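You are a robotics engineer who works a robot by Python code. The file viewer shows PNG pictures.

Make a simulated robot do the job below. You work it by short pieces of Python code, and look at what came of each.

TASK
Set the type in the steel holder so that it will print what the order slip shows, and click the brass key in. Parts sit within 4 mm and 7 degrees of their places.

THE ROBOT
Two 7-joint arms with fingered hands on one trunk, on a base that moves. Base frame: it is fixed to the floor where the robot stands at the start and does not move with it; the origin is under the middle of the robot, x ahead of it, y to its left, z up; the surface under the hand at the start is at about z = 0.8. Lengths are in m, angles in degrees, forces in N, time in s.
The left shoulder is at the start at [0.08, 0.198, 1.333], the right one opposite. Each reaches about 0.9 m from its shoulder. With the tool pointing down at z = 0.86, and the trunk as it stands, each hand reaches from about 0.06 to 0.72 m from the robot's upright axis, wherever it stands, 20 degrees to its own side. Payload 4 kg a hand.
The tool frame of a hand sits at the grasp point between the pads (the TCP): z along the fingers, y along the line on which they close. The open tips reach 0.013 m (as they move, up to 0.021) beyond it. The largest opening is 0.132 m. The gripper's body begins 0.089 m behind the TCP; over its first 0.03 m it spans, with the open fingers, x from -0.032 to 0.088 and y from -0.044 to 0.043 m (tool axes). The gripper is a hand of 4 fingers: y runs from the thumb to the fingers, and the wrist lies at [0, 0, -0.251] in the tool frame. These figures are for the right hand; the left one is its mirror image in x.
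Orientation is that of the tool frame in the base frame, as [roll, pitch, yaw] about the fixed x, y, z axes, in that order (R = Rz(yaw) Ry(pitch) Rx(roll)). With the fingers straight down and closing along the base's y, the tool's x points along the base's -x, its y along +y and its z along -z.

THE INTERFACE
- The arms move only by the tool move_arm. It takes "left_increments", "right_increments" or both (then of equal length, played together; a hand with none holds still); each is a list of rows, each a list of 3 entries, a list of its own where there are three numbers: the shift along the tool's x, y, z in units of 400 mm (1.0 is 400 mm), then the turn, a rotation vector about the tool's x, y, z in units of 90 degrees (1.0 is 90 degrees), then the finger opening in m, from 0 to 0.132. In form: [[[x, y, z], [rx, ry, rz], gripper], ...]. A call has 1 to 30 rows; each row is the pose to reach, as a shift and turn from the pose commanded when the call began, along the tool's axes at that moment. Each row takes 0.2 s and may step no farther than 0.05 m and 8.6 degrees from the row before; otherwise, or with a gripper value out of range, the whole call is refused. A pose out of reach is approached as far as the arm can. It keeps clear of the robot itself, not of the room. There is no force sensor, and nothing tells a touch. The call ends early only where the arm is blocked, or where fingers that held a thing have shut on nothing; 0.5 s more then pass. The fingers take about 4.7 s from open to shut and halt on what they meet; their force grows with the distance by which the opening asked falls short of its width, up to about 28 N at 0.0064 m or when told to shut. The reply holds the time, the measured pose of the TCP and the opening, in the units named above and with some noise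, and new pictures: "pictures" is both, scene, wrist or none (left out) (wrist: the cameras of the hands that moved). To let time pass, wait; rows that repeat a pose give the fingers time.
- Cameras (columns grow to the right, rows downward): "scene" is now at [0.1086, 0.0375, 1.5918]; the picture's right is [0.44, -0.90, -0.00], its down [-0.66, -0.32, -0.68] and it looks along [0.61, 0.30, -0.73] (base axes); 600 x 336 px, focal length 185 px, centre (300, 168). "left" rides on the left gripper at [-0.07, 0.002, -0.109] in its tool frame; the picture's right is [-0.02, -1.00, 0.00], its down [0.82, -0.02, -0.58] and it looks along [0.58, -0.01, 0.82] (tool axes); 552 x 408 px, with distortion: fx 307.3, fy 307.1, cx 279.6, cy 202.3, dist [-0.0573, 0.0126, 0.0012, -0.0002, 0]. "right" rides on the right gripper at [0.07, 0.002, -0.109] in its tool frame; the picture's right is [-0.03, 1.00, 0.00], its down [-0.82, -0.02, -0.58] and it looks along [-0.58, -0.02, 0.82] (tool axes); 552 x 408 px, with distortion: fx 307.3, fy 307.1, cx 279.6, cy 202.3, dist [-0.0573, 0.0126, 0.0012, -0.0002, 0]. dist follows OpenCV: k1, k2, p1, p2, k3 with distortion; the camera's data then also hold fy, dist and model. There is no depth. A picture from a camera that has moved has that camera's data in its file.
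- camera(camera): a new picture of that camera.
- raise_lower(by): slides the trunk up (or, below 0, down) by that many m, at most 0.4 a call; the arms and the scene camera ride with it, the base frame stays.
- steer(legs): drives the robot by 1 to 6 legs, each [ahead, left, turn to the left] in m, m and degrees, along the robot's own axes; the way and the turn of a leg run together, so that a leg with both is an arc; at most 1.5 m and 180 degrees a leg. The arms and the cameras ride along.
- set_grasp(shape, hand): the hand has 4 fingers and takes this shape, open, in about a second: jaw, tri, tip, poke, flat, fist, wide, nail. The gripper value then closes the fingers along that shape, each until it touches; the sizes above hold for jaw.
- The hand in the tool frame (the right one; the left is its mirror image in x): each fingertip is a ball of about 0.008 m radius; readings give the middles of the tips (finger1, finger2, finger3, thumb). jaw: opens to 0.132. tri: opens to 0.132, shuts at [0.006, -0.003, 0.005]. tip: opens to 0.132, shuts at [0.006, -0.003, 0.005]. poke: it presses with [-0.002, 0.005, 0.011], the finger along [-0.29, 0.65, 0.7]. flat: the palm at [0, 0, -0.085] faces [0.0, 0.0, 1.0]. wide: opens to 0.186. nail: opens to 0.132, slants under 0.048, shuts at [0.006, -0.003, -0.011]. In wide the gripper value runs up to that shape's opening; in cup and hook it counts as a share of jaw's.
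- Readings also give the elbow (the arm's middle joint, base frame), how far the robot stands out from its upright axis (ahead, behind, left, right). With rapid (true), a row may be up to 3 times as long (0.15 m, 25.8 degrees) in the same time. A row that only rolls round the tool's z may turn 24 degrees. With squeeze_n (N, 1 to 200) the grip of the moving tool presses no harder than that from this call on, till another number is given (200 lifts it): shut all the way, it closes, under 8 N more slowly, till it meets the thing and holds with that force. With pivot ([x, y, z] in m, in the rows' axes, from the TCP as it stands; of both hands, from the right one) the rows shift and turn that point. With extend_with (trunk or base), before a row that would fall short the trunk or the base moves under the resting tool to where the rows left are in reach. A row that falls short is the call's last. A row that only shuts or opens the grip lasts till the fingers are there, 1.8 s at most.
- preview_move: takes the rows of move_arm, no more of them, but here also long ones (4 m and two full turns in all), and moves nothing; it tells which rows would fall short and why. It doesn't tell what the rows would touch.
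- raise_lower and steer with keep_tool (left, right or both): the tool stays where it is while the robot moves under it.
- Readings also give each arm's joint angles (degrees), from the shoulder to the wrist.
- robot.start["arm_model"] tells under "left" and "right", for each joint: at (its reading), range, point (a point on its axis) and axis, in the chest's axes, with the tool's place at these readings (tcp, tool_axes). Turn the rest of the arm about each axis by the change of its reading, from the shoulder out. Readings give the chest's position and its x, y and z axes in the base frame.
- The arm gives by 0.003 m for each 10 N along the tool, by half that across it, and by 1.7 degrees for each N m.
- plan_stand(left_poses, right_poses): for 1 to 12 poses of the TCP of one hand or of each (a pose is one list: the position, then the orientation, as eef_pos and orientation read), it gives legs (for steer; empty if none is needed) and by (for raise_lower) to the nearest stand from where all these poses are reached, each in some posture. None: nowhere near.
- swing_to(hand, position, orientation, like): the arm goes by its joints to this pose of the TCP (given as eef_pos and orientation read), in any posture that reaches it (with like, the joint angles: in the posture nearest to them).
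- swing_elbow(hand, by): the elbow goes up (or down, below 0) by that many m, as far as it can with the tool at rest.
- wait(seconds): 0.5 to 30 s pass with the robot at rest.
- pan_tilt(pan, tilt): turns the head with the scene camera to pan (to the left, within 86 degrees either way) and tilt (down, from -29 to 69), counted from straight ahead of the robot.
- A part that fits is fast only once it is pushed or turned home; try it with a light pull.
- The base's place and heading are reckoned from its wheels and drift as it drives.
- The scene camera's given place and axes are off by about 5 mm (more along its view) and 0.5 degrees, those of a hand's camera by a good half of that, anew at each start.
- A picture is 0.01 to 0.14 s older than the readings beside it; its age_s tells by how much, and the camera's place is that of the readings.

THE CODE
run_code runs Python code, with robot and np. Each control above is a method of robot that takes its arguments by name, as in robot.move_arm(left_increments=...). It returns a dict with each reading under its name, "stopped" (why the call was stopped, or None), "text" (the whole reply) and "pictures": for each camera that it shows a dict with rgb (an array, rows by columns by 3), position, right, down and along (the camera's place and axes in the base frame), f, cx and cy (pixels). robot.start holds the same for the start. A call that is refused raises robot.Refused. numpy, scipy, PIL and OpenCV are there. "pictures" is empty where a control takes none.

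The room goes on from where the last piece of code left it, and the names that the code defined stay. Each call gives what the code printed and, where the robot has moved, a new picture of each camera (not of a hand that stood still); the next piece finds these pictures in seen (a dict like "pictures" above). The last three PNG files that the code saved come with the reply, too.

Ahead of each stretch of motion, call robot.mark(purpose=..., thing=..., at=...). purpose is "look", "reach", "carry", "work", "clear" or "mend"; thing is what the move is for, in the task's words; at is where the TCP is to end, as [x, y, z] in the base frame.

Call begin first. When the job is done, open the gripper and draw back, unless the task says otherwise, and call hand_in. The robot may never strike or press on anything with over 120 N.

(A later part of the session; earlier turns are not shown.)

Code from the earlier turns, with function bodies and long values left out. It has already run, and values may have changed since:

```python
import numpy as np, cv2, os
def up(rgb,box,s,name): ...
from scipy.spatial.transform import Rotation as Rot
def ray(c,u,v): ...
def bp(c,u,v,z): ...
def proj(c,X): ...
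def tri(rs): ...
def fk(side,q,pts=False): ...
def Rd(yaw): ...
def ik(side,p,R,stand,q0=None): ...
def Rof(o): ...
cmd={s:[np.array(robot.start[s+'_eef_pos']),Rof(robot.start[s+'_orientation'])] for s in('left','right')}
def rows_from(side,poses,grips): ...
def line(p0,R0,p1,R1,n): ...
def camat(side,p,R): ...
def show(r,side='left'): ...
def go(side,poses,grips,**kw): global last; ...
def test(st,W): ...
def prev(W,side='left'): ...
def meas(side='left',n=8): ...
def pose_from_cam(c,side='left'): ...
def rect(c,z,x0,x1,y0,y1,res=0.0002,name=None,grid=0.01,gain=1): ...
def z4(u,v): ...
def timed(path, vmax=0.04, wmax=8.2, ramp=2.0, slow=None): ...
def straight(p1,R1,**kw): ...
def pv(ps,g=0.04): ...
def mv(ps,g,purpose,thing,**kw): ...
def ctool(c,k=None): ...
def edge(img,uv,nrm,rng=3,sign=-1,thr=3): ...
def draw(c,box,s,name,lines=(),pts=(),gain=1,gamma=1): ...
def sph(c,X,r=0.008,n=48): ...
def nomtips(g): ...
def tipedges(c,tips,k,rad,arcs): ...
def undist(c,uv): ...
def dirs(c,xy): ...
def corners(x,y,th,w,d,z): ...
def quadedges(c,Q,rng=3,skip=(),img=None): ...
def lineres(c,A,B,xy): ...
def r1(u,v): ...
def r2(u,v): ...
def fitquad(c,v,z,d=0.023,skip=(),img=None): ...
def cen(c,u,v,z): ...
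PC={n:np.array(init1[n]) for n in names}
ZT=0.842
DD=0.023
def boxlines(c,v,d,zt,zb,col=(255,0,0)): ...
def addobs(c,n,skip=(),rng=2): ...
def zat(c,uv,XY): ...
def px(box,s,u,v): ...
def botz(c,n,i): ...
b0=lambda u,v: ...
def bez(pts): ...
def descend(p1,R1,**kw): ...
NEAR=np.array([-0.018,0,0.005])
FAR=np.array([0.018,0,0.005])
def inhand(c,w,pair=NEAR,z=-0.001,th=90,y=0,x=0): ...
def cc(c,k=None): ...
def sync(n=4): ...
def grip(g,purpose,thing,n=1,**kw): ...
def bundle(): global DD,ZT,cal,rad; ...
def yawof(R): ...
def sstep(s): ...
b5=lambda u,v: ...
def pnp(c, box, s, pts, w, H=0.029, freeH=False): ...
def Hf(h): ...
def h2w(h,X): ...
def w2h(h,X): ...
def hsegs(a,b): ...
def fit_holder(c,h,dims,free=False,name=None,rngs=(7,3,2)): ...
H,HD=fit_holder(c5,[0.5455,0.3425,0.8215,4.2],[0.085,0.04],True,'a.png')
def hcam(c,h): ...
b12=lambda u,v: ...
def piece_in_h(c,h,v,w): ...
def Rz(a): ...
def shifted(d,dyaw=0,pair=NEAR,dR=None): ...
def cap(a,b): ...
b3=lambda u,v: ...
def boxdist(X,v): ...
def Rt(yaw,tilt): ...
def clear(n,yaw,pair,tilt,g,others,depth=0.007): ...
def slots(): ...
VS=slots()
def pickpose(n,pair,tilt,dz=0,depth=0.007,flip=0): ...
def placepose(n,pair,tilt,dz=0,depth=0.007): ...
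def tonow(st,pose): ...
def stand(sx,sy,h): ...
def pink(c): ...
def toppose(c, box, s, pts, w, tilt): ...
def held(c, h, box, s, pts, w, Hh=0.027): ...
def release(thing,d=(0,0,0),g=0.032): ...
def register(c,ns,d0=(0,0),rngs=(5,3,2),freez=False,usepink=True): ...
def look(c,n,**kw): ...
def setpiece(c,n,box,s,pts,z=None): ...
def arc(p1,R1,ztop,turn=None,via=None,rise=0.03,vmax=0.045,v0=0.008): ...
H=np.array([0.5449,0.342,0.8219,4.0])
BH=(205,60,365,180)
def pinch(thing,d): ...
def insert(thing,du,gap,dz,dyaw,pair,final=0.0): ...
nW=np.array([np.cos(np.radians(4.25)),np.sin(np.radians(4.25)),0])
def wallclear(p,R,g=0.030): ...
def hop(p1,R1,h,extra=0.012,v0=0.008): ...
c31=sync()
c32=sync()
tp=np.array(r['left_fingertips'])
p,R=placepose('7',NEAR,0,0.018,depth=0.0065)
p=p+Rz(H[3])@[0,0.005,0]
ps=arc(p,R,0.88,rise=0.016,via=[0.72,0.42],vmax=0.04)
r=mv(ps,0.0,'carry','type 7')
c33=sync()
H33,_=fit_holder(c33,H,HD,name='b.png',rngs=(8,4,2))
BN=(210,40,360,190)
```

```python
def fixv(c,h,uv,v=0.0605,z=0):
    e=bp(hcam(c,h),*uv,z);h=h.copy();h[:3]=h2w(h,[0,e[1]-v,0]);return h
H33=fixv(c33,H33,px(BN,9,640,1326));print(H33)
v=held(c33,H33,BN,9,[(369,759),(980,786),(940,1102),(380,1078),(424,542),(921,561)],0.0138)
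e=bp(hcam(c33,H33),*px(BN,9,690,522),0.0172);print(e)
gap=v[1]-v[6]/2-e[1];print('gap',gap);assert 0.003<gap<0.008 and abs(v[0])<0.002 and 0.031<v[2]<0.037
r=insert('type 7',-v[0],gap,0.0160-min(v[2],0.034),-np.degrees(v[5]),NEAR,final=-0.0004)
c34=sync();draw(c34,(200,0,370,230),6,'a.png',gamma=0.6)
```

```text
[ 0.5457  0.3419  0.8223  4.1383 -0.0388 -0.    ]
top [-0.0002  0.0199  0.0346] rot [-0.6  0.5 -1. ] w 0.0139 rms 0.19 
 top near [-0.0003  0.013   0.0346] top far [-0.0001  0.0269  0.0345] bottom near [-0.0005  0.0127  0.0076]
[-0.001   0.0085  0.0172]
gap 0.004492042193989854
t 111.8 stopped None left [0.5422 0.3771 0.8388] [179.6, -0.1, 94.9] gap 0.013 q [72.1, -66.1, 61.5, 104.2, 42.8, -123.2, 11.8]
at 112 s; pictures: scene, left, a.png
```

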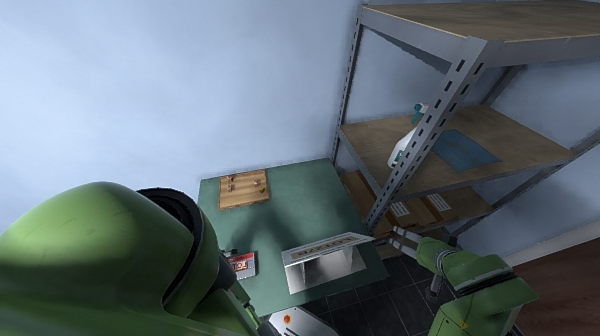

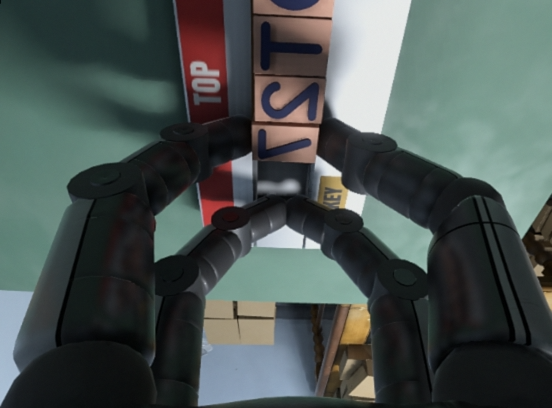

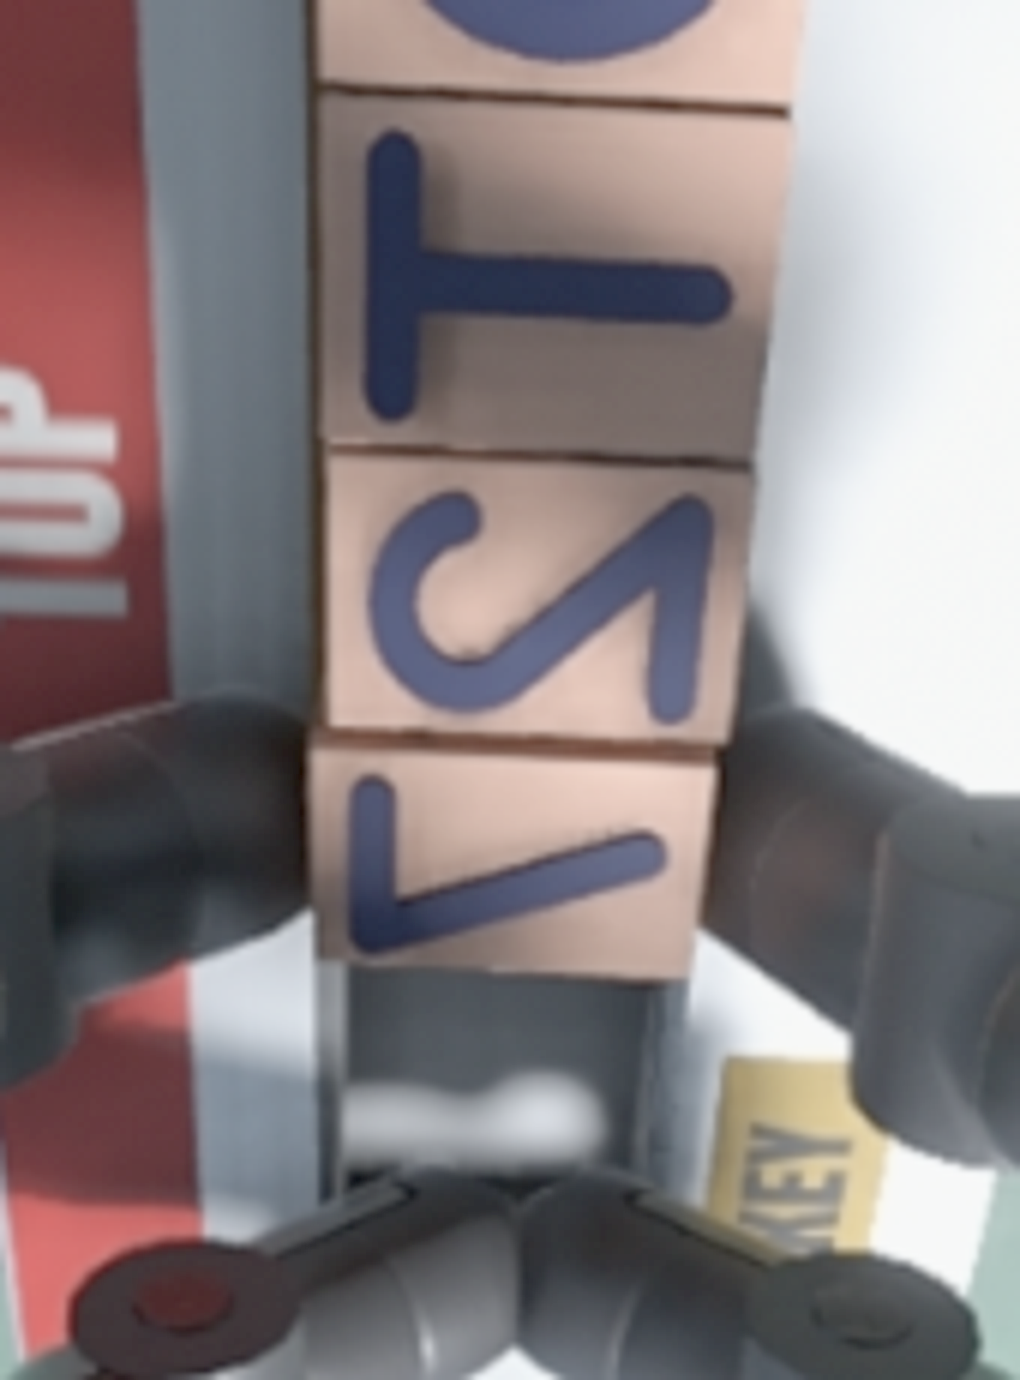

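```python
r=release('type 7',[-0.0003,-0.0005,-0.001],g=0.033)
c35=sync();H35,_=fit_holder(c35,H,HD);draw(c35,(200,0,370,230),6,'b.png',gamma=0.6)
p,R=pickpose('B',FAR,-40,0.030,depth=0.0065);p=p-nW*0.006
ps=arc(p,R,0.89,rise=0.02,via=[0.72,0.44],v0=0.012,vmax=0.04);print(len(ps),min(wallclear(*q,g=0.033) for q in ps))
r=mv(ps,[0.037]*6+[0.033]*(len(ps)-6),'reach','type B');print(r['chest position'])
c36=sync();BB=(205,150,365,280);draw(c36,BB,8,'a.png',boxlines(cc(c36),PC['B'],DD,ZT,ZT-0.027)[:1],gamma=0.6)
```

```text
t 113.5 stopped None left [0.5428 0.3757 0.8393] [179.6, -0.2, 94.8] gap 0.0401 q [72.0, -66.1, 61.5, 104.2, 42.8, -123.2, 11.8]
holder [ 0.5459  0.3421  0.8232  3.9118 -0.0254  0.0644] [0.0853 0.0403] [14 40 15] 0.17
16 (14, 1)
t 117.8 stopped None left [0.9896 0.3709 0.8711] [-179.7, 40.0, 151.5] gap 0.0331 q [57.7, 4.5, 54.1, 33.8, 55.1, -80.0, 56.9]
[0.2182, 0.1607, 1.3119]
at 118 s; pictures: scene, left, b.png, a.png
```

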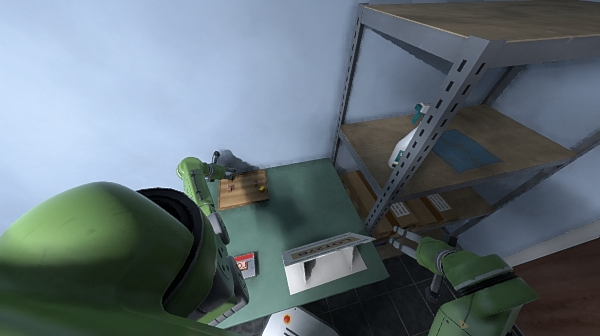

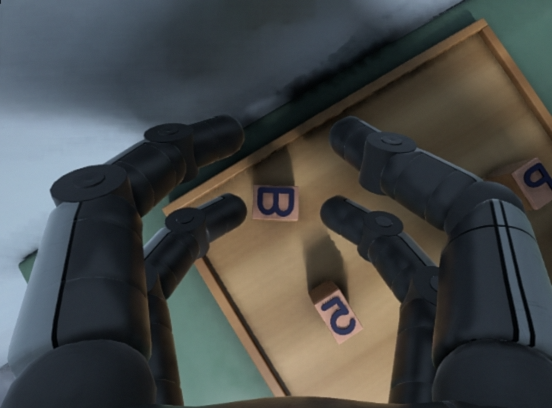

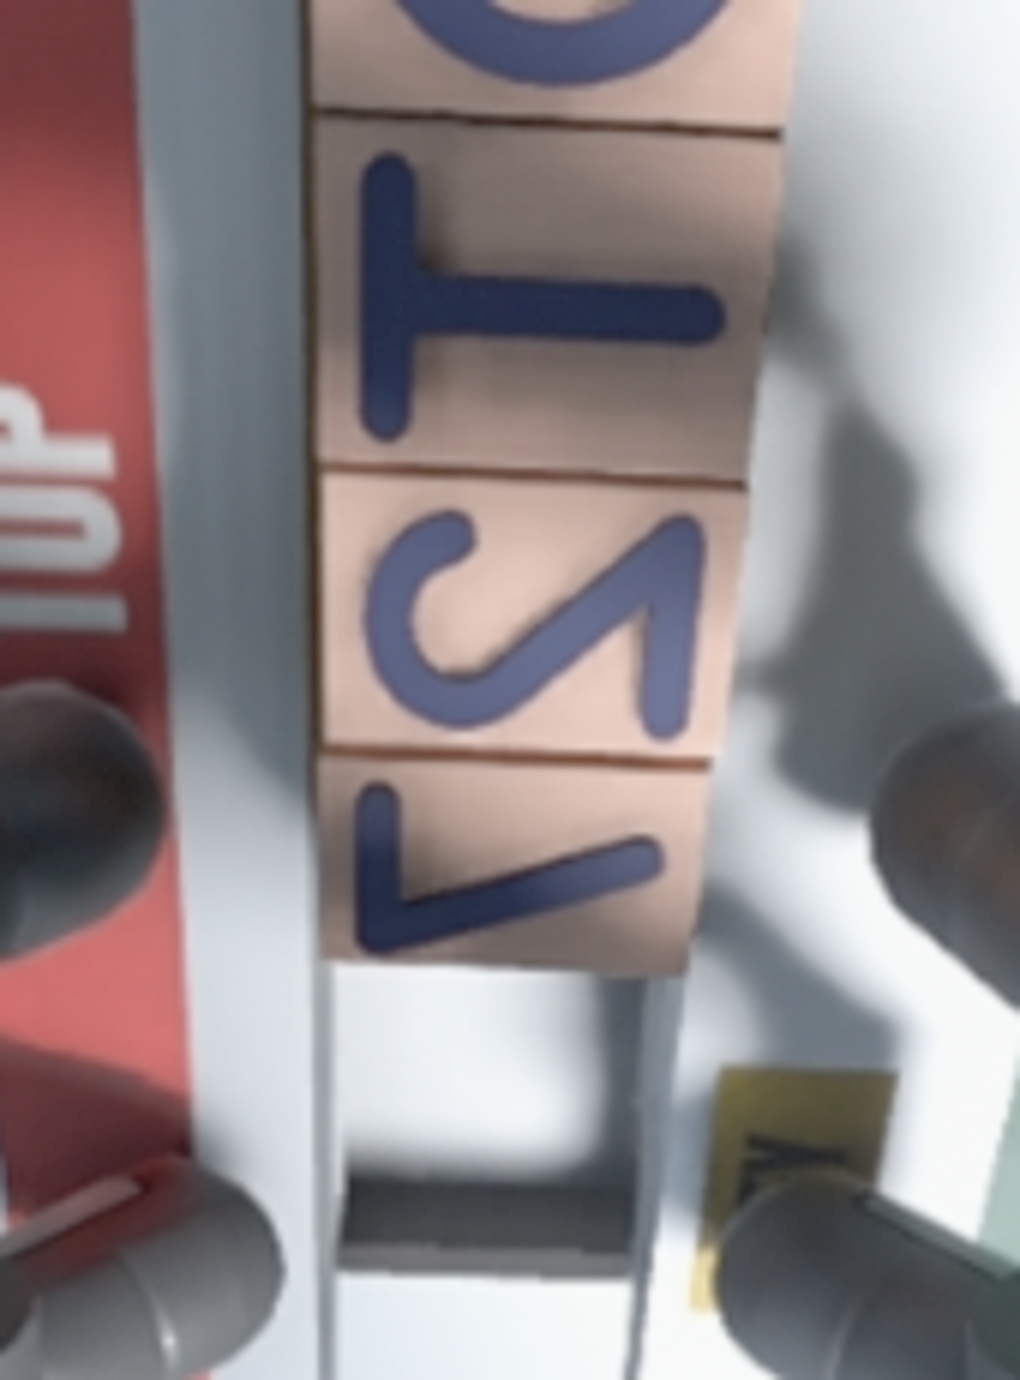

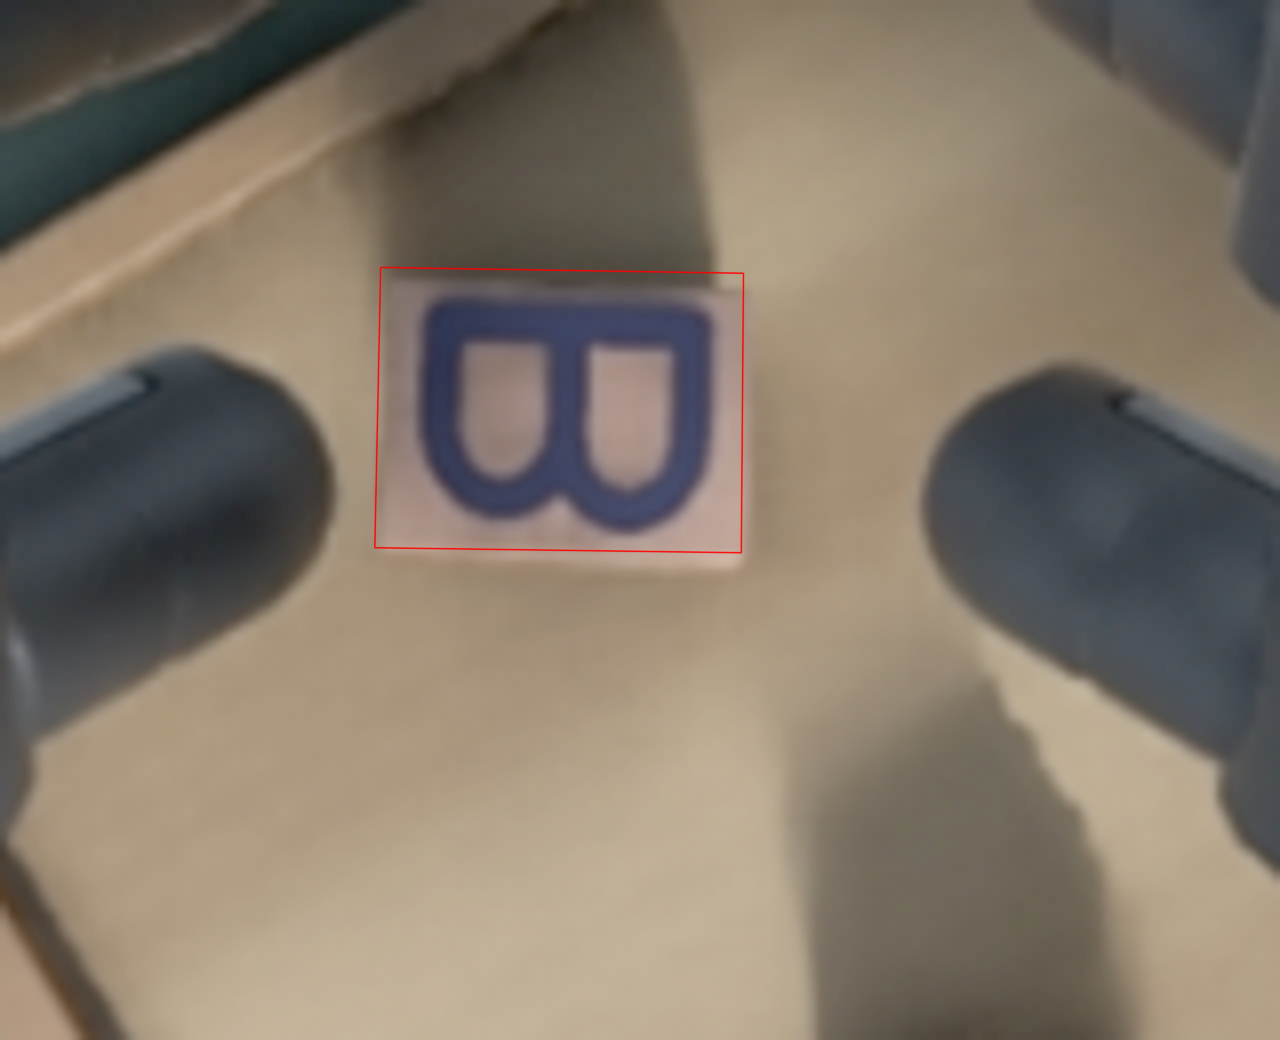

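```python
Hc=hcam(c35,H35);print([bp(Hc,*px((200,0),6,*p),0.0172) for p in[(550,123),(535,477),(520,757),(505,968)]],bp(Hc,*px((200,0),6,490,1275),0))
setpiece(c36,'B',BB,8,[(380,277),(746,289),(742,571),(373,557)])
p,R=pickpose('B',FAR,-40,0,depth=0.006);print(wallclear(p,R))
r=mv(descend(p,R,vmax=0.011),0.030,'reach','type B')
c37=sync();draw(c37,BB,8,'a.png',gamma=0.6)
```

```text
[array([ 0.    , -0.0246,  0.0172]), array([-0.0001, -0.0074,  0.0172]), array([-0.0002,  0.0087,  0.0172]), array([0.0001, 0.0228, 0.0172])] [-0.0006  0.0604  0.    ]
B [ 0.9872  0.3765 60.5533  0.0181] change [-0.0008  0.0004 -0.9388  0.0001] depth 0.02356506056544523
(9, 1)
t 119.2 stopped None left [0.9972 0.372  0.8474] [-179.5, 40.1, 151.3] gap 0.0304 q [57.6, 8.6, 48.6, 31.1, 54.9, -76.2, 52.9]
at 119 s; pictures: scene, left, a.png
```

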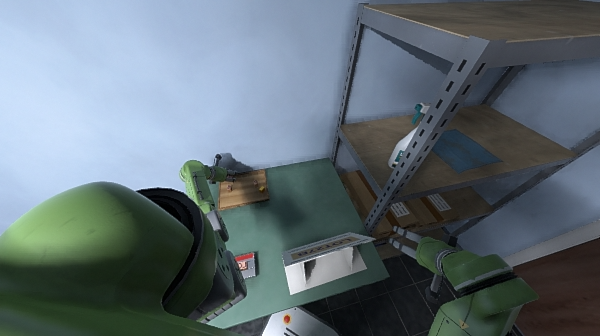

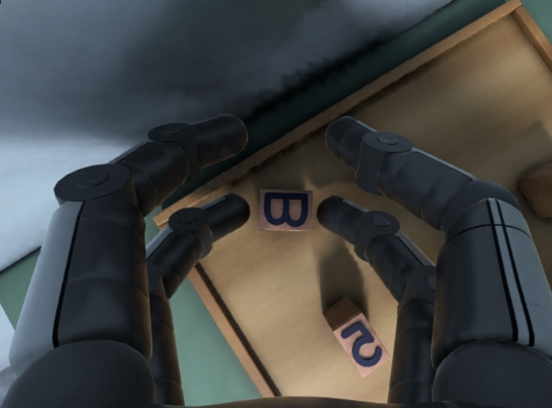

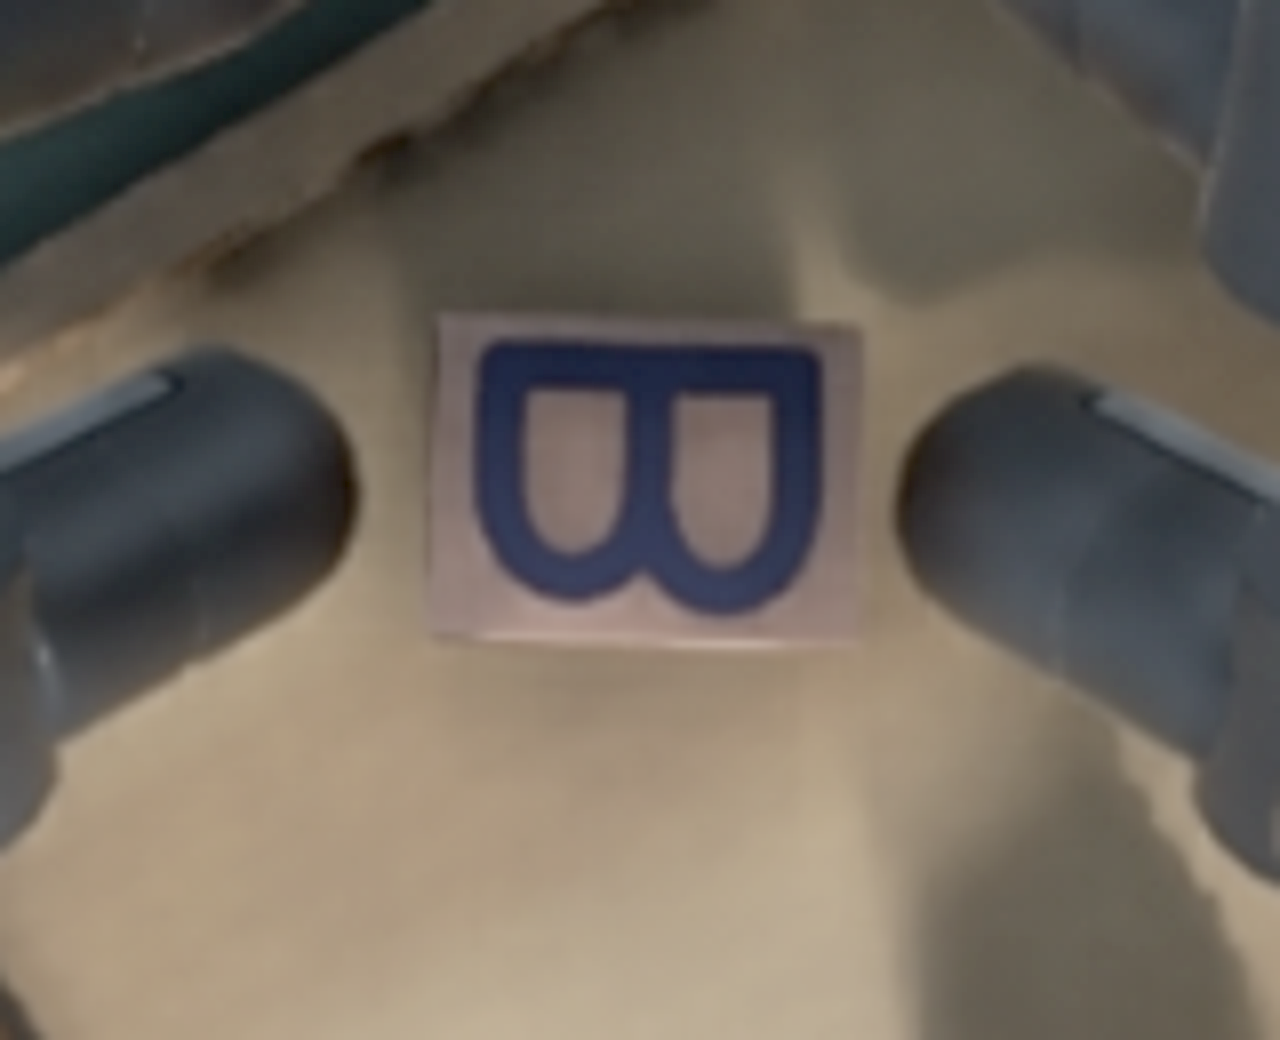

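```python
tB=toppose(c37,BB,8,[(438,311),(866,327),(859,651),(428,636)],0.018,-40)
off=Rot.from_euler('y',40,degrees=True).as_matrix().T@(tB[:3]-FAR)
dzp=float(np.clip(0.0065+off[2],0,0.0025))
d=Rot.from_euler('y',40,degrees=True).as_matrix()@[off[0],off[1],dzp];print(d)
r=pinch('type B',d);tp=np.array(r['left_fingertips']);assert 0.032<tp[1,1]-tp[2,1]<0.038
VS['B']=0.0228+0.0005+0.009
p,R=placepose('B',FAR,-40,0.018,depth=0.0065);p=p+Rz(H[3])@[0,0.005,0]
ps=arc(p,R,0.893,rise=0.028,via=[0.72,0.40],vmax=0.04);print(len(ps),pv(ps))
print(np.array([q[0]+q[1]@FAR-[0,0,0.021] for q in ps[:8]]))
c38=sync();draw(c38,BB,8,'a.png',gamma=0.6)
```

```text
top centre [ 0.014  -0.0009  0.0015] from pinch (along, across, down) [-0.0008 -0.0009 -0.0052] yaw 0.9 w 0.0177 rms 0.09
[ 0.0002 -0.0009  0.0014]
t 121.3 stopped None left [0.9975 0.3724 0.8458] [-179.5, 40.1, 151.3] gap 0.0034 q [57.5, 8.7, 48.4, 31.0, 54.8, -75.9, 52.7]
[[-0.0176, 0.0071, 0.0063], [0.0184, 0.017, 0.005], [0.0185, -0.0191, 0.0053], [-0.0188, -0.0049, 0.0047]]
18 left hand would fall short: row 15, 16, 17, 18 (row 15: joint 3, 6 at its end (1 is at the shoulder); short by 0.013 m and 2.0 degrees; the last pose is in reach with the trunk moved by 0.05 m; with extend_with the robot looks for a place from which the rows are in reach)
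[[0.9881 0.3759 0.8124]
 [0.9881 0.3759 0.8217]
 [0.9881 0.3759 0.8364]
 [0.9717 0.3777 0.8445]
 [0.9471 0.3801 0.8477]
 [0.914  0.3829 0.8502]
 [0.8766 0.3855 0.8519]
 [0.8393 0.3876 0.853 ]]
at 121 s; pictures: scene, left, a.png
```

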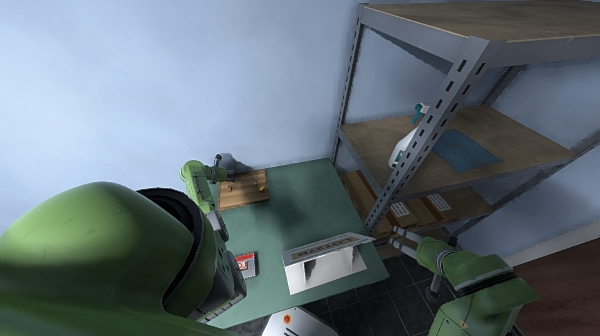

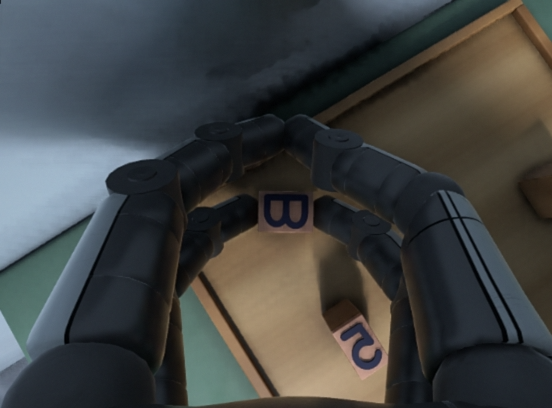

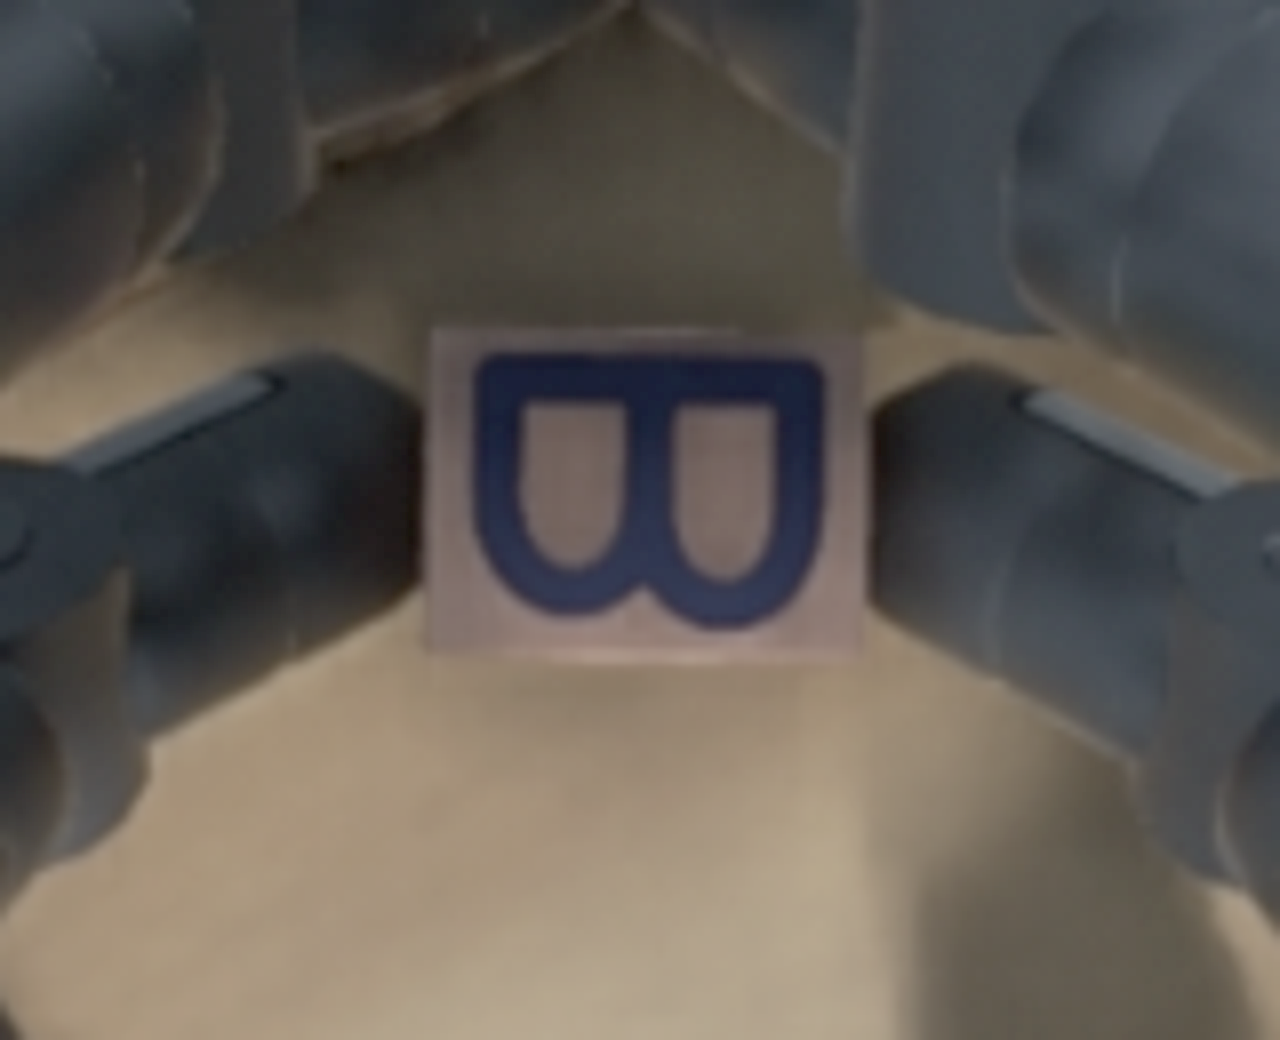

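```python
robot.mark(purpose='carry',thing='type B',at=(cmd['left'][0]+[0,0,0.05]).tolist())
last=robot.raise_lower(by=0.05);show(last);print(last['chest position'],last['left_fingertips'])
c39=sync();draw(c39,BB,6,'c.png',gamma=0.6);tp=c39['tips'];assert 0.032<tp[1,1]-tp[2,1]<0.038
ps=arc(p,R,0.89,rise=0.0,via=[0.72,0.40],vmax=0.04,v0=0.014);print(len(ps))
r=mv(ps,0.0,'carry','type B');print(r['chest position'])
c40=sync();H40,_=fit_holder(c40,H,HD,name='b.png',rngs=(8,4,2));BB2=(205,130,365,290);draw(c40,BB2,8,'a.png',gamma=0.6)
print(w2h(H40,c40['tcp'][0]+c40['tcp'][1]@FAR))
```

```text
t 122.5 stopped None left [0.9978 0.3702 0.8948] [-179.7, 40.0, 151.2] gap 0.0051 q [57.4, 8.7, 48.3, 31.2, 54.7, -75.9, 52.8]
[0.2191, 0.1603, 1.3624] [[-0.0187, 0.0059, 0.0049], [0.0184, 0.017, 0.005], [0.0185, -0.0191, 0.0053], [-0.0188, -0.006, 0.0048]]
16
t 126.7 stopped None left [0.5411 0.3707 0.8649] [179.9, 39.7, 93.9] gap 0.0064 q [99.2, -50.5, 83.7, 49.3, 89.7, -157.3, 12.7]
[0.2183, 0.1615, 1.362]
holder [0.5441 0.3407 0.8209 3.9313 0.0258 0.0028] [0.0853 0.0403] [22 38 17] 0.29
[-0.0009  0.0408  0.0286]
at 127 s; pictures: scene, right, left, c.png, b.png, a.png
```

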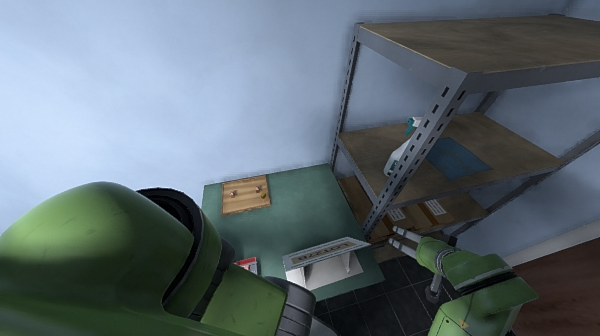

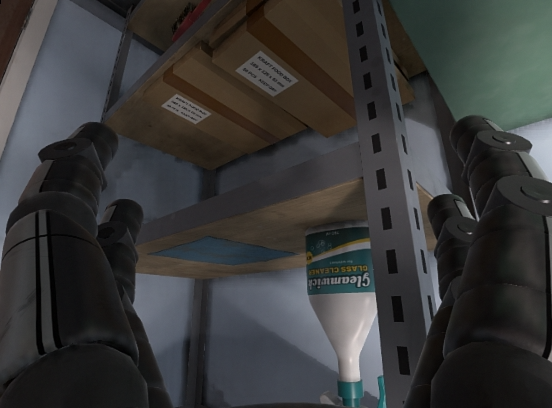

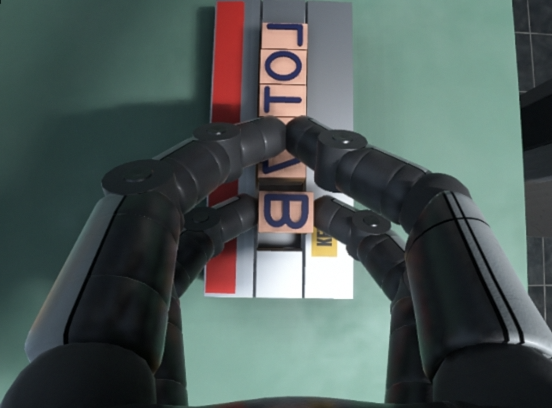

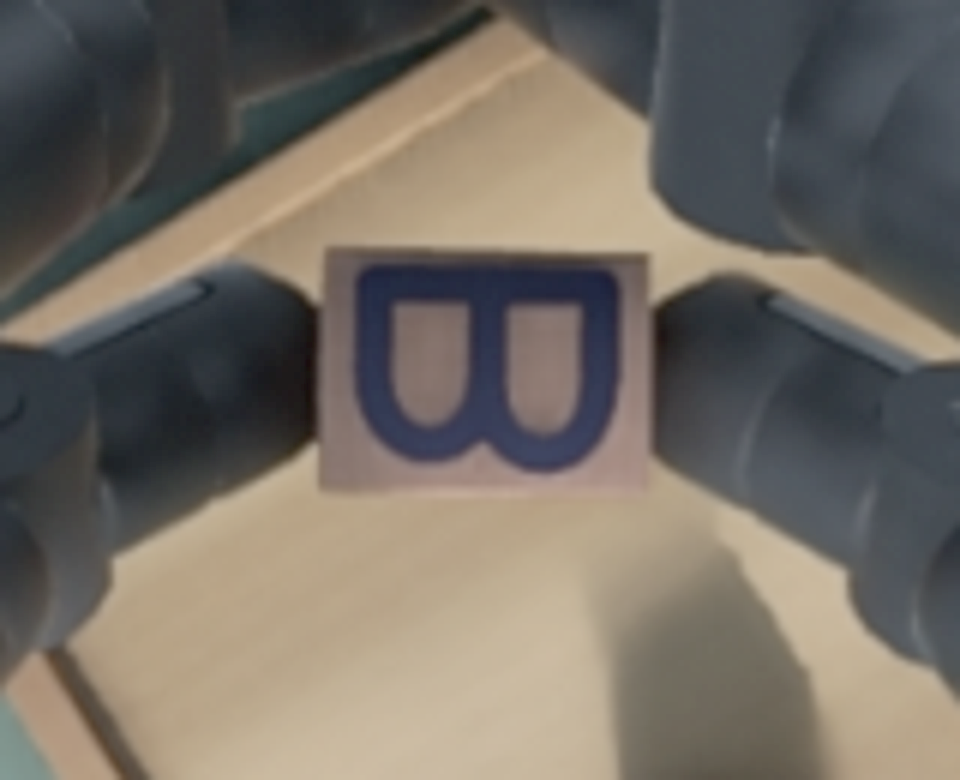

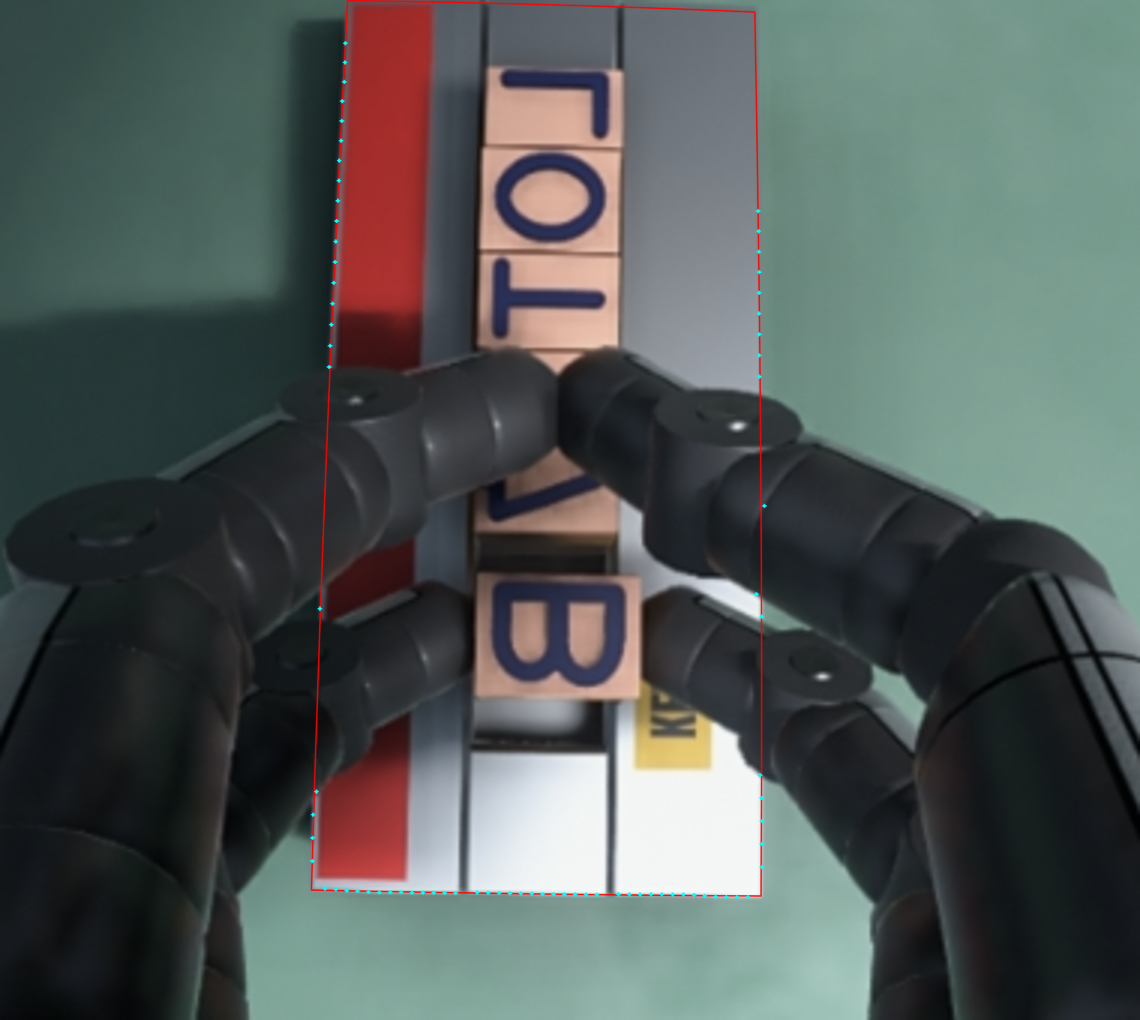

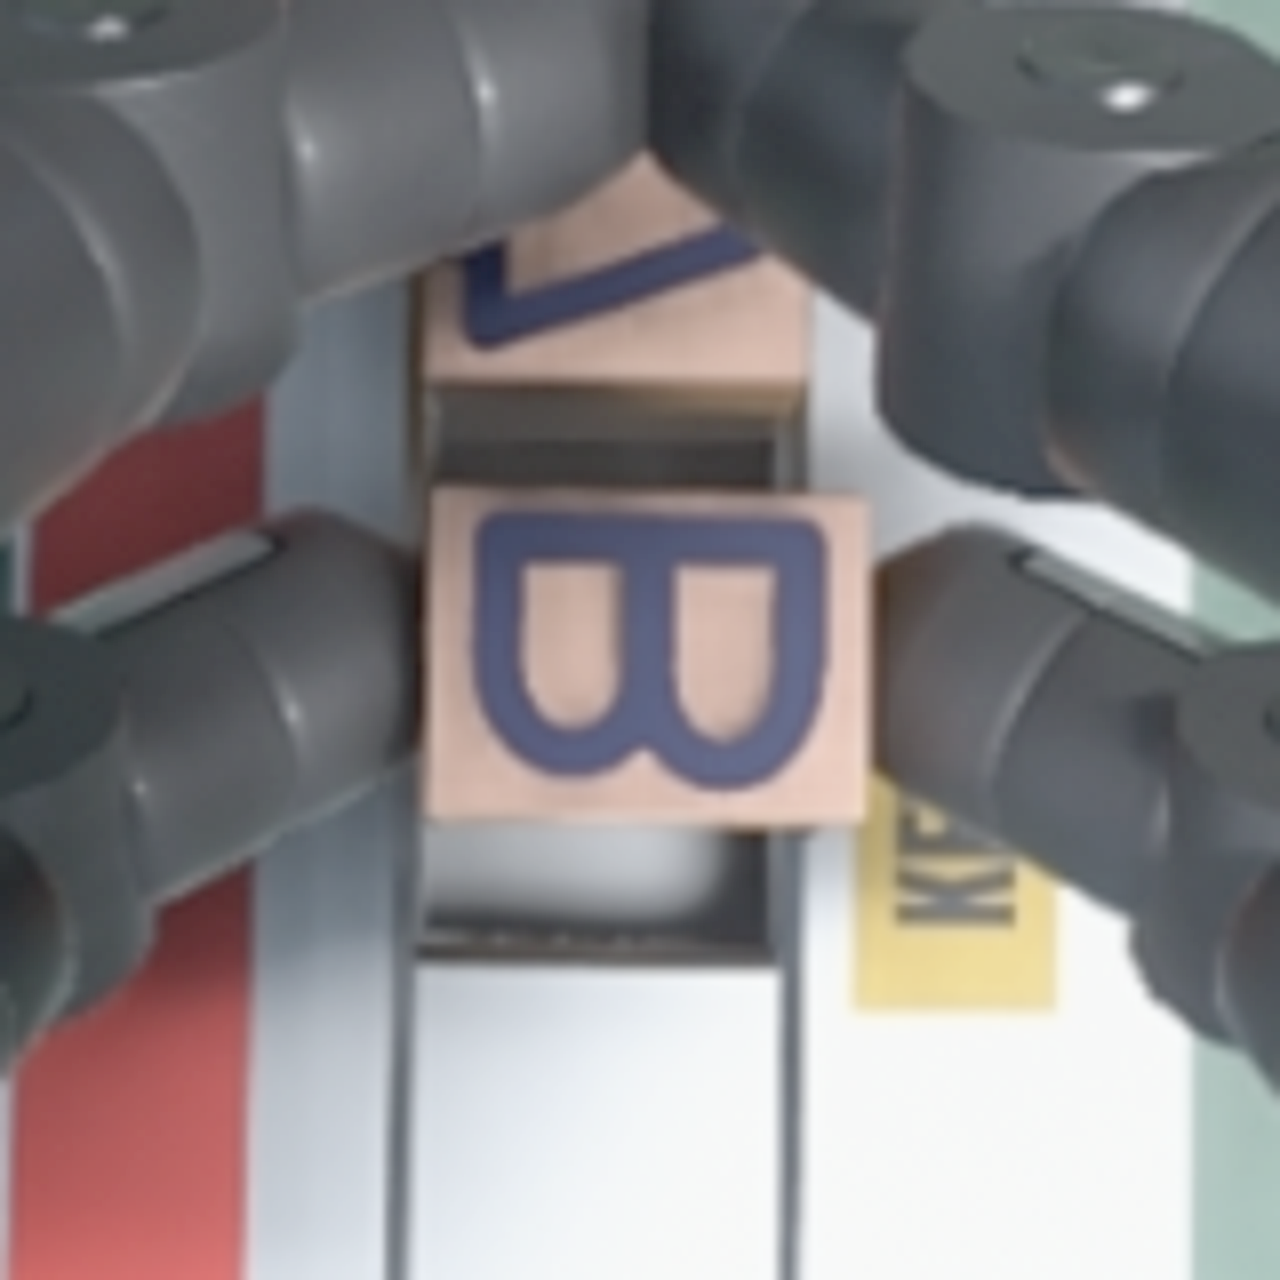

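```python
v=held(c40,H40,BB2,8,[(431,488),(868,497),(865,828),(424,818)],0.0177)
e=bp(hcam(c40,H40),*px(BB2,8,620,383),0.0172);print(e)
gap=v[1]-v[6]/2-e[1];print('gap',gap);assert 0.003<gap<0.010 and abs(v[0])<0.003 and 0.031<v[2]<0.039
r=insert('type B',-v[0],gap,0.0162-0.0352,-np.degrees(v[5]),FAR,final=-0.0002)
c41=sync();H41,_=fit_holder(c41,H40,HD);draw(c41,BB2,8,'a.png',gamma=0.6)
print(w2h(H41,c41['tcp'][0]+c41['tcp'][1]@FAR))
```

```text
top [-0.0017  0.0411  0.0366] rot [ 0.   0.  -0.1] w 0.0176 rms 0.06 
 top near [-0.0017  0.0323  0.0366] top far [-0.0017  0.0499  0.0366] bottom near [-0.0017  0.0323  0.0096]
[-0.0004  0.0233  0.0172]
gap 0.00901376726173322
t 131.1 stopped None left [0.5447 0.3627 0.8491] [179.7, 39.5, 93.8] gap 0.0062 q [97.9, -49.5, 79.9, 50.4, 84.5, -150.8, 7.7]
holder [ 0.5451  0.3408  0.8214  3.8448 -0.0913 -0.0305] [0.0853 0.0403] [20 40 19] 0.2
[0.0011 0.0326 0.0124]
at 132 s; pictures: scene, left, a.png
```

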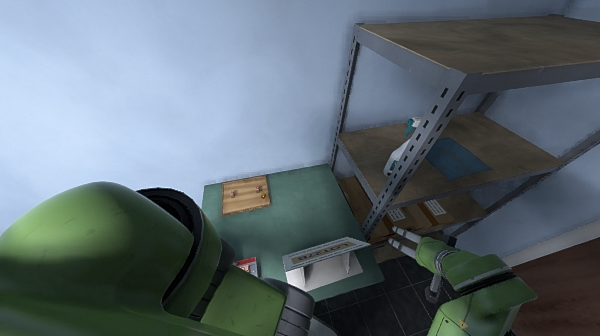

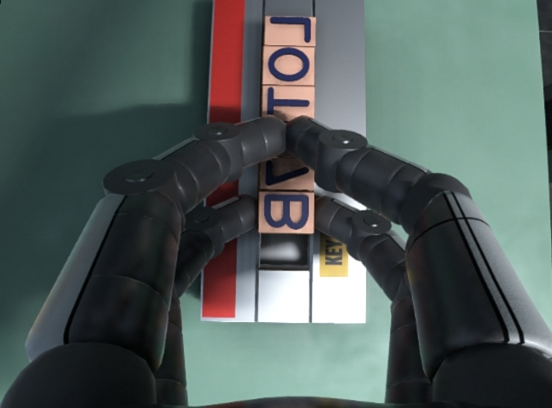

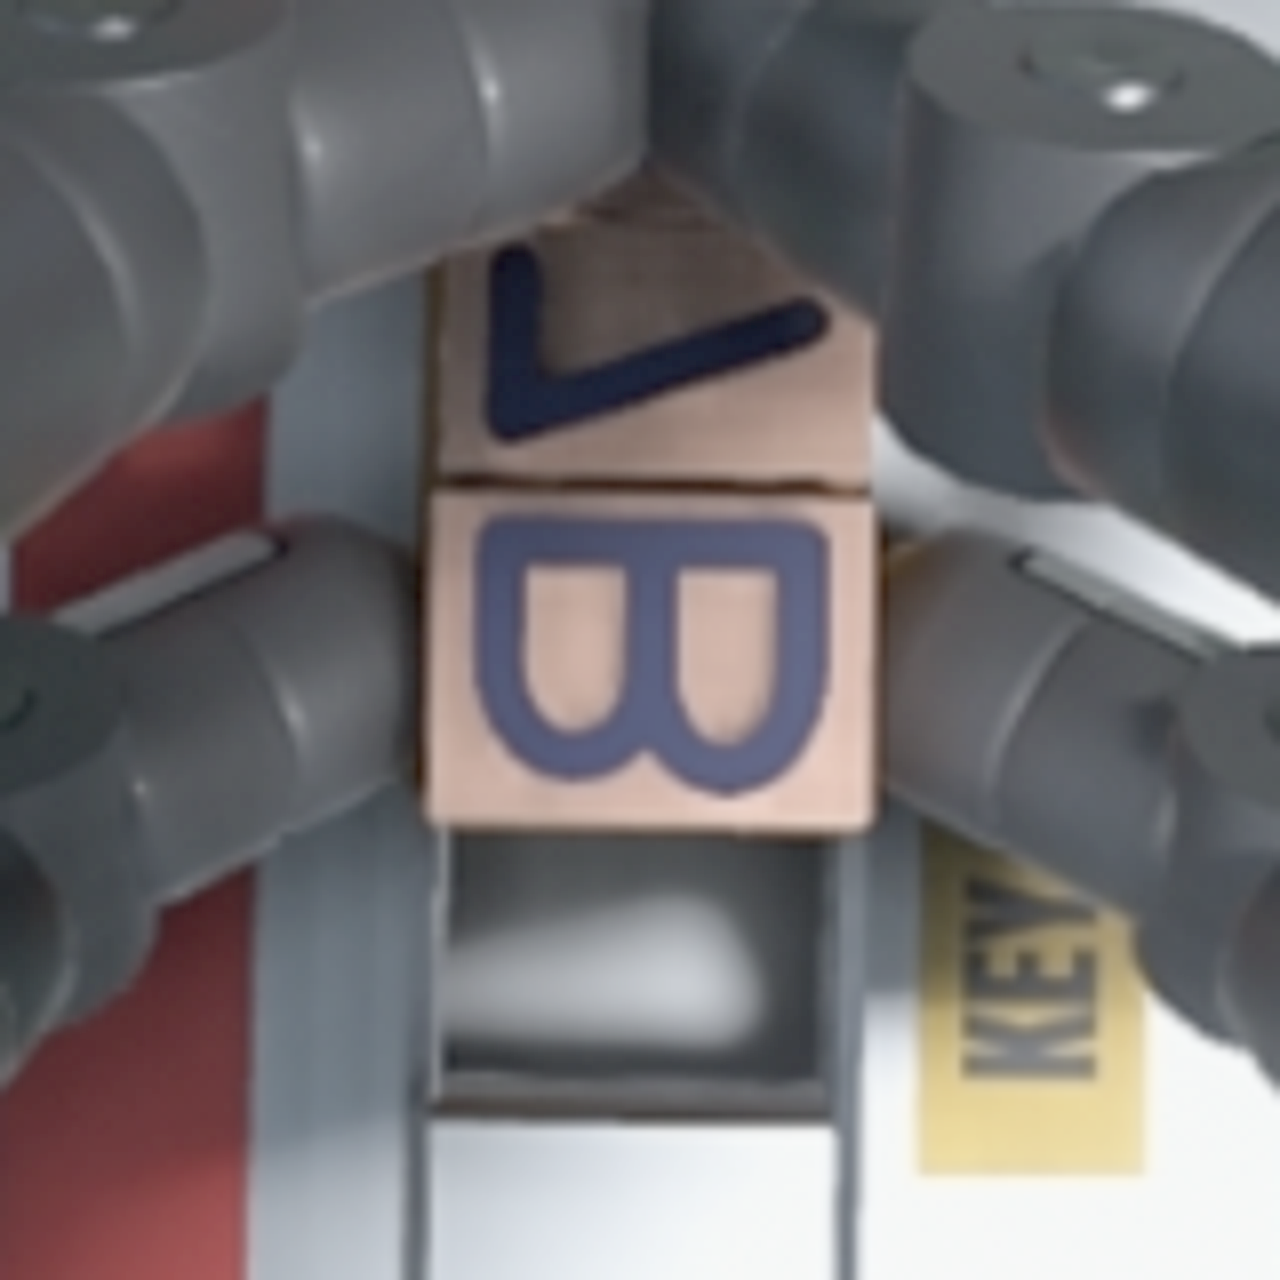

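```python
p,R=shifted([0,-0.0002,-0.0028]);robot.mark(purpose='carry',thing='type B',at=p.tolist())
r=go('left',[(p,R)],0.0)
r=release('type B',g=0.033)
c42=sync();H42,_=fit_holder(c42,H41,HD);draw(c42,(190,0,390,330),4,'a.png',gamma=0.7)
def rectH(c,h,z,name,res=0.0001):
    return rect(hcam(c,h),z,-0.03,0.045,-0.07,0.075,res=res,name=name)
rectH(c42,H42,0.0172,'b.png');print(w2h(H42,c42['tcp'][0]+c42['tcp'][1]@FAR))
```

```text
t 132.4 stopped None left [0.5448 0.3624 0.8488] [179.5, 39.3, 93.8] gap 0.0071 q [97.9, -49.2, 79.5, 50.5, 84.2, -150.4, 7.4]
t 133.6 stopped None left [0.5459 0.3621 0.8478] [179.7, 39.4, 93.9] gap 0.0339 q [97.9, -49.3, 79.4, 50.5, 84.2, -150.3, 7.4]
holder [ 0.5458  0.3409  0.8211  3.8861 -0.0146 -0.0041] [0.0853 0.0403] [27 40 17] 0.28
[0.0016 0.0319 0.0114]
at 134 s; pictures: scene, left, a.png, b.png
```

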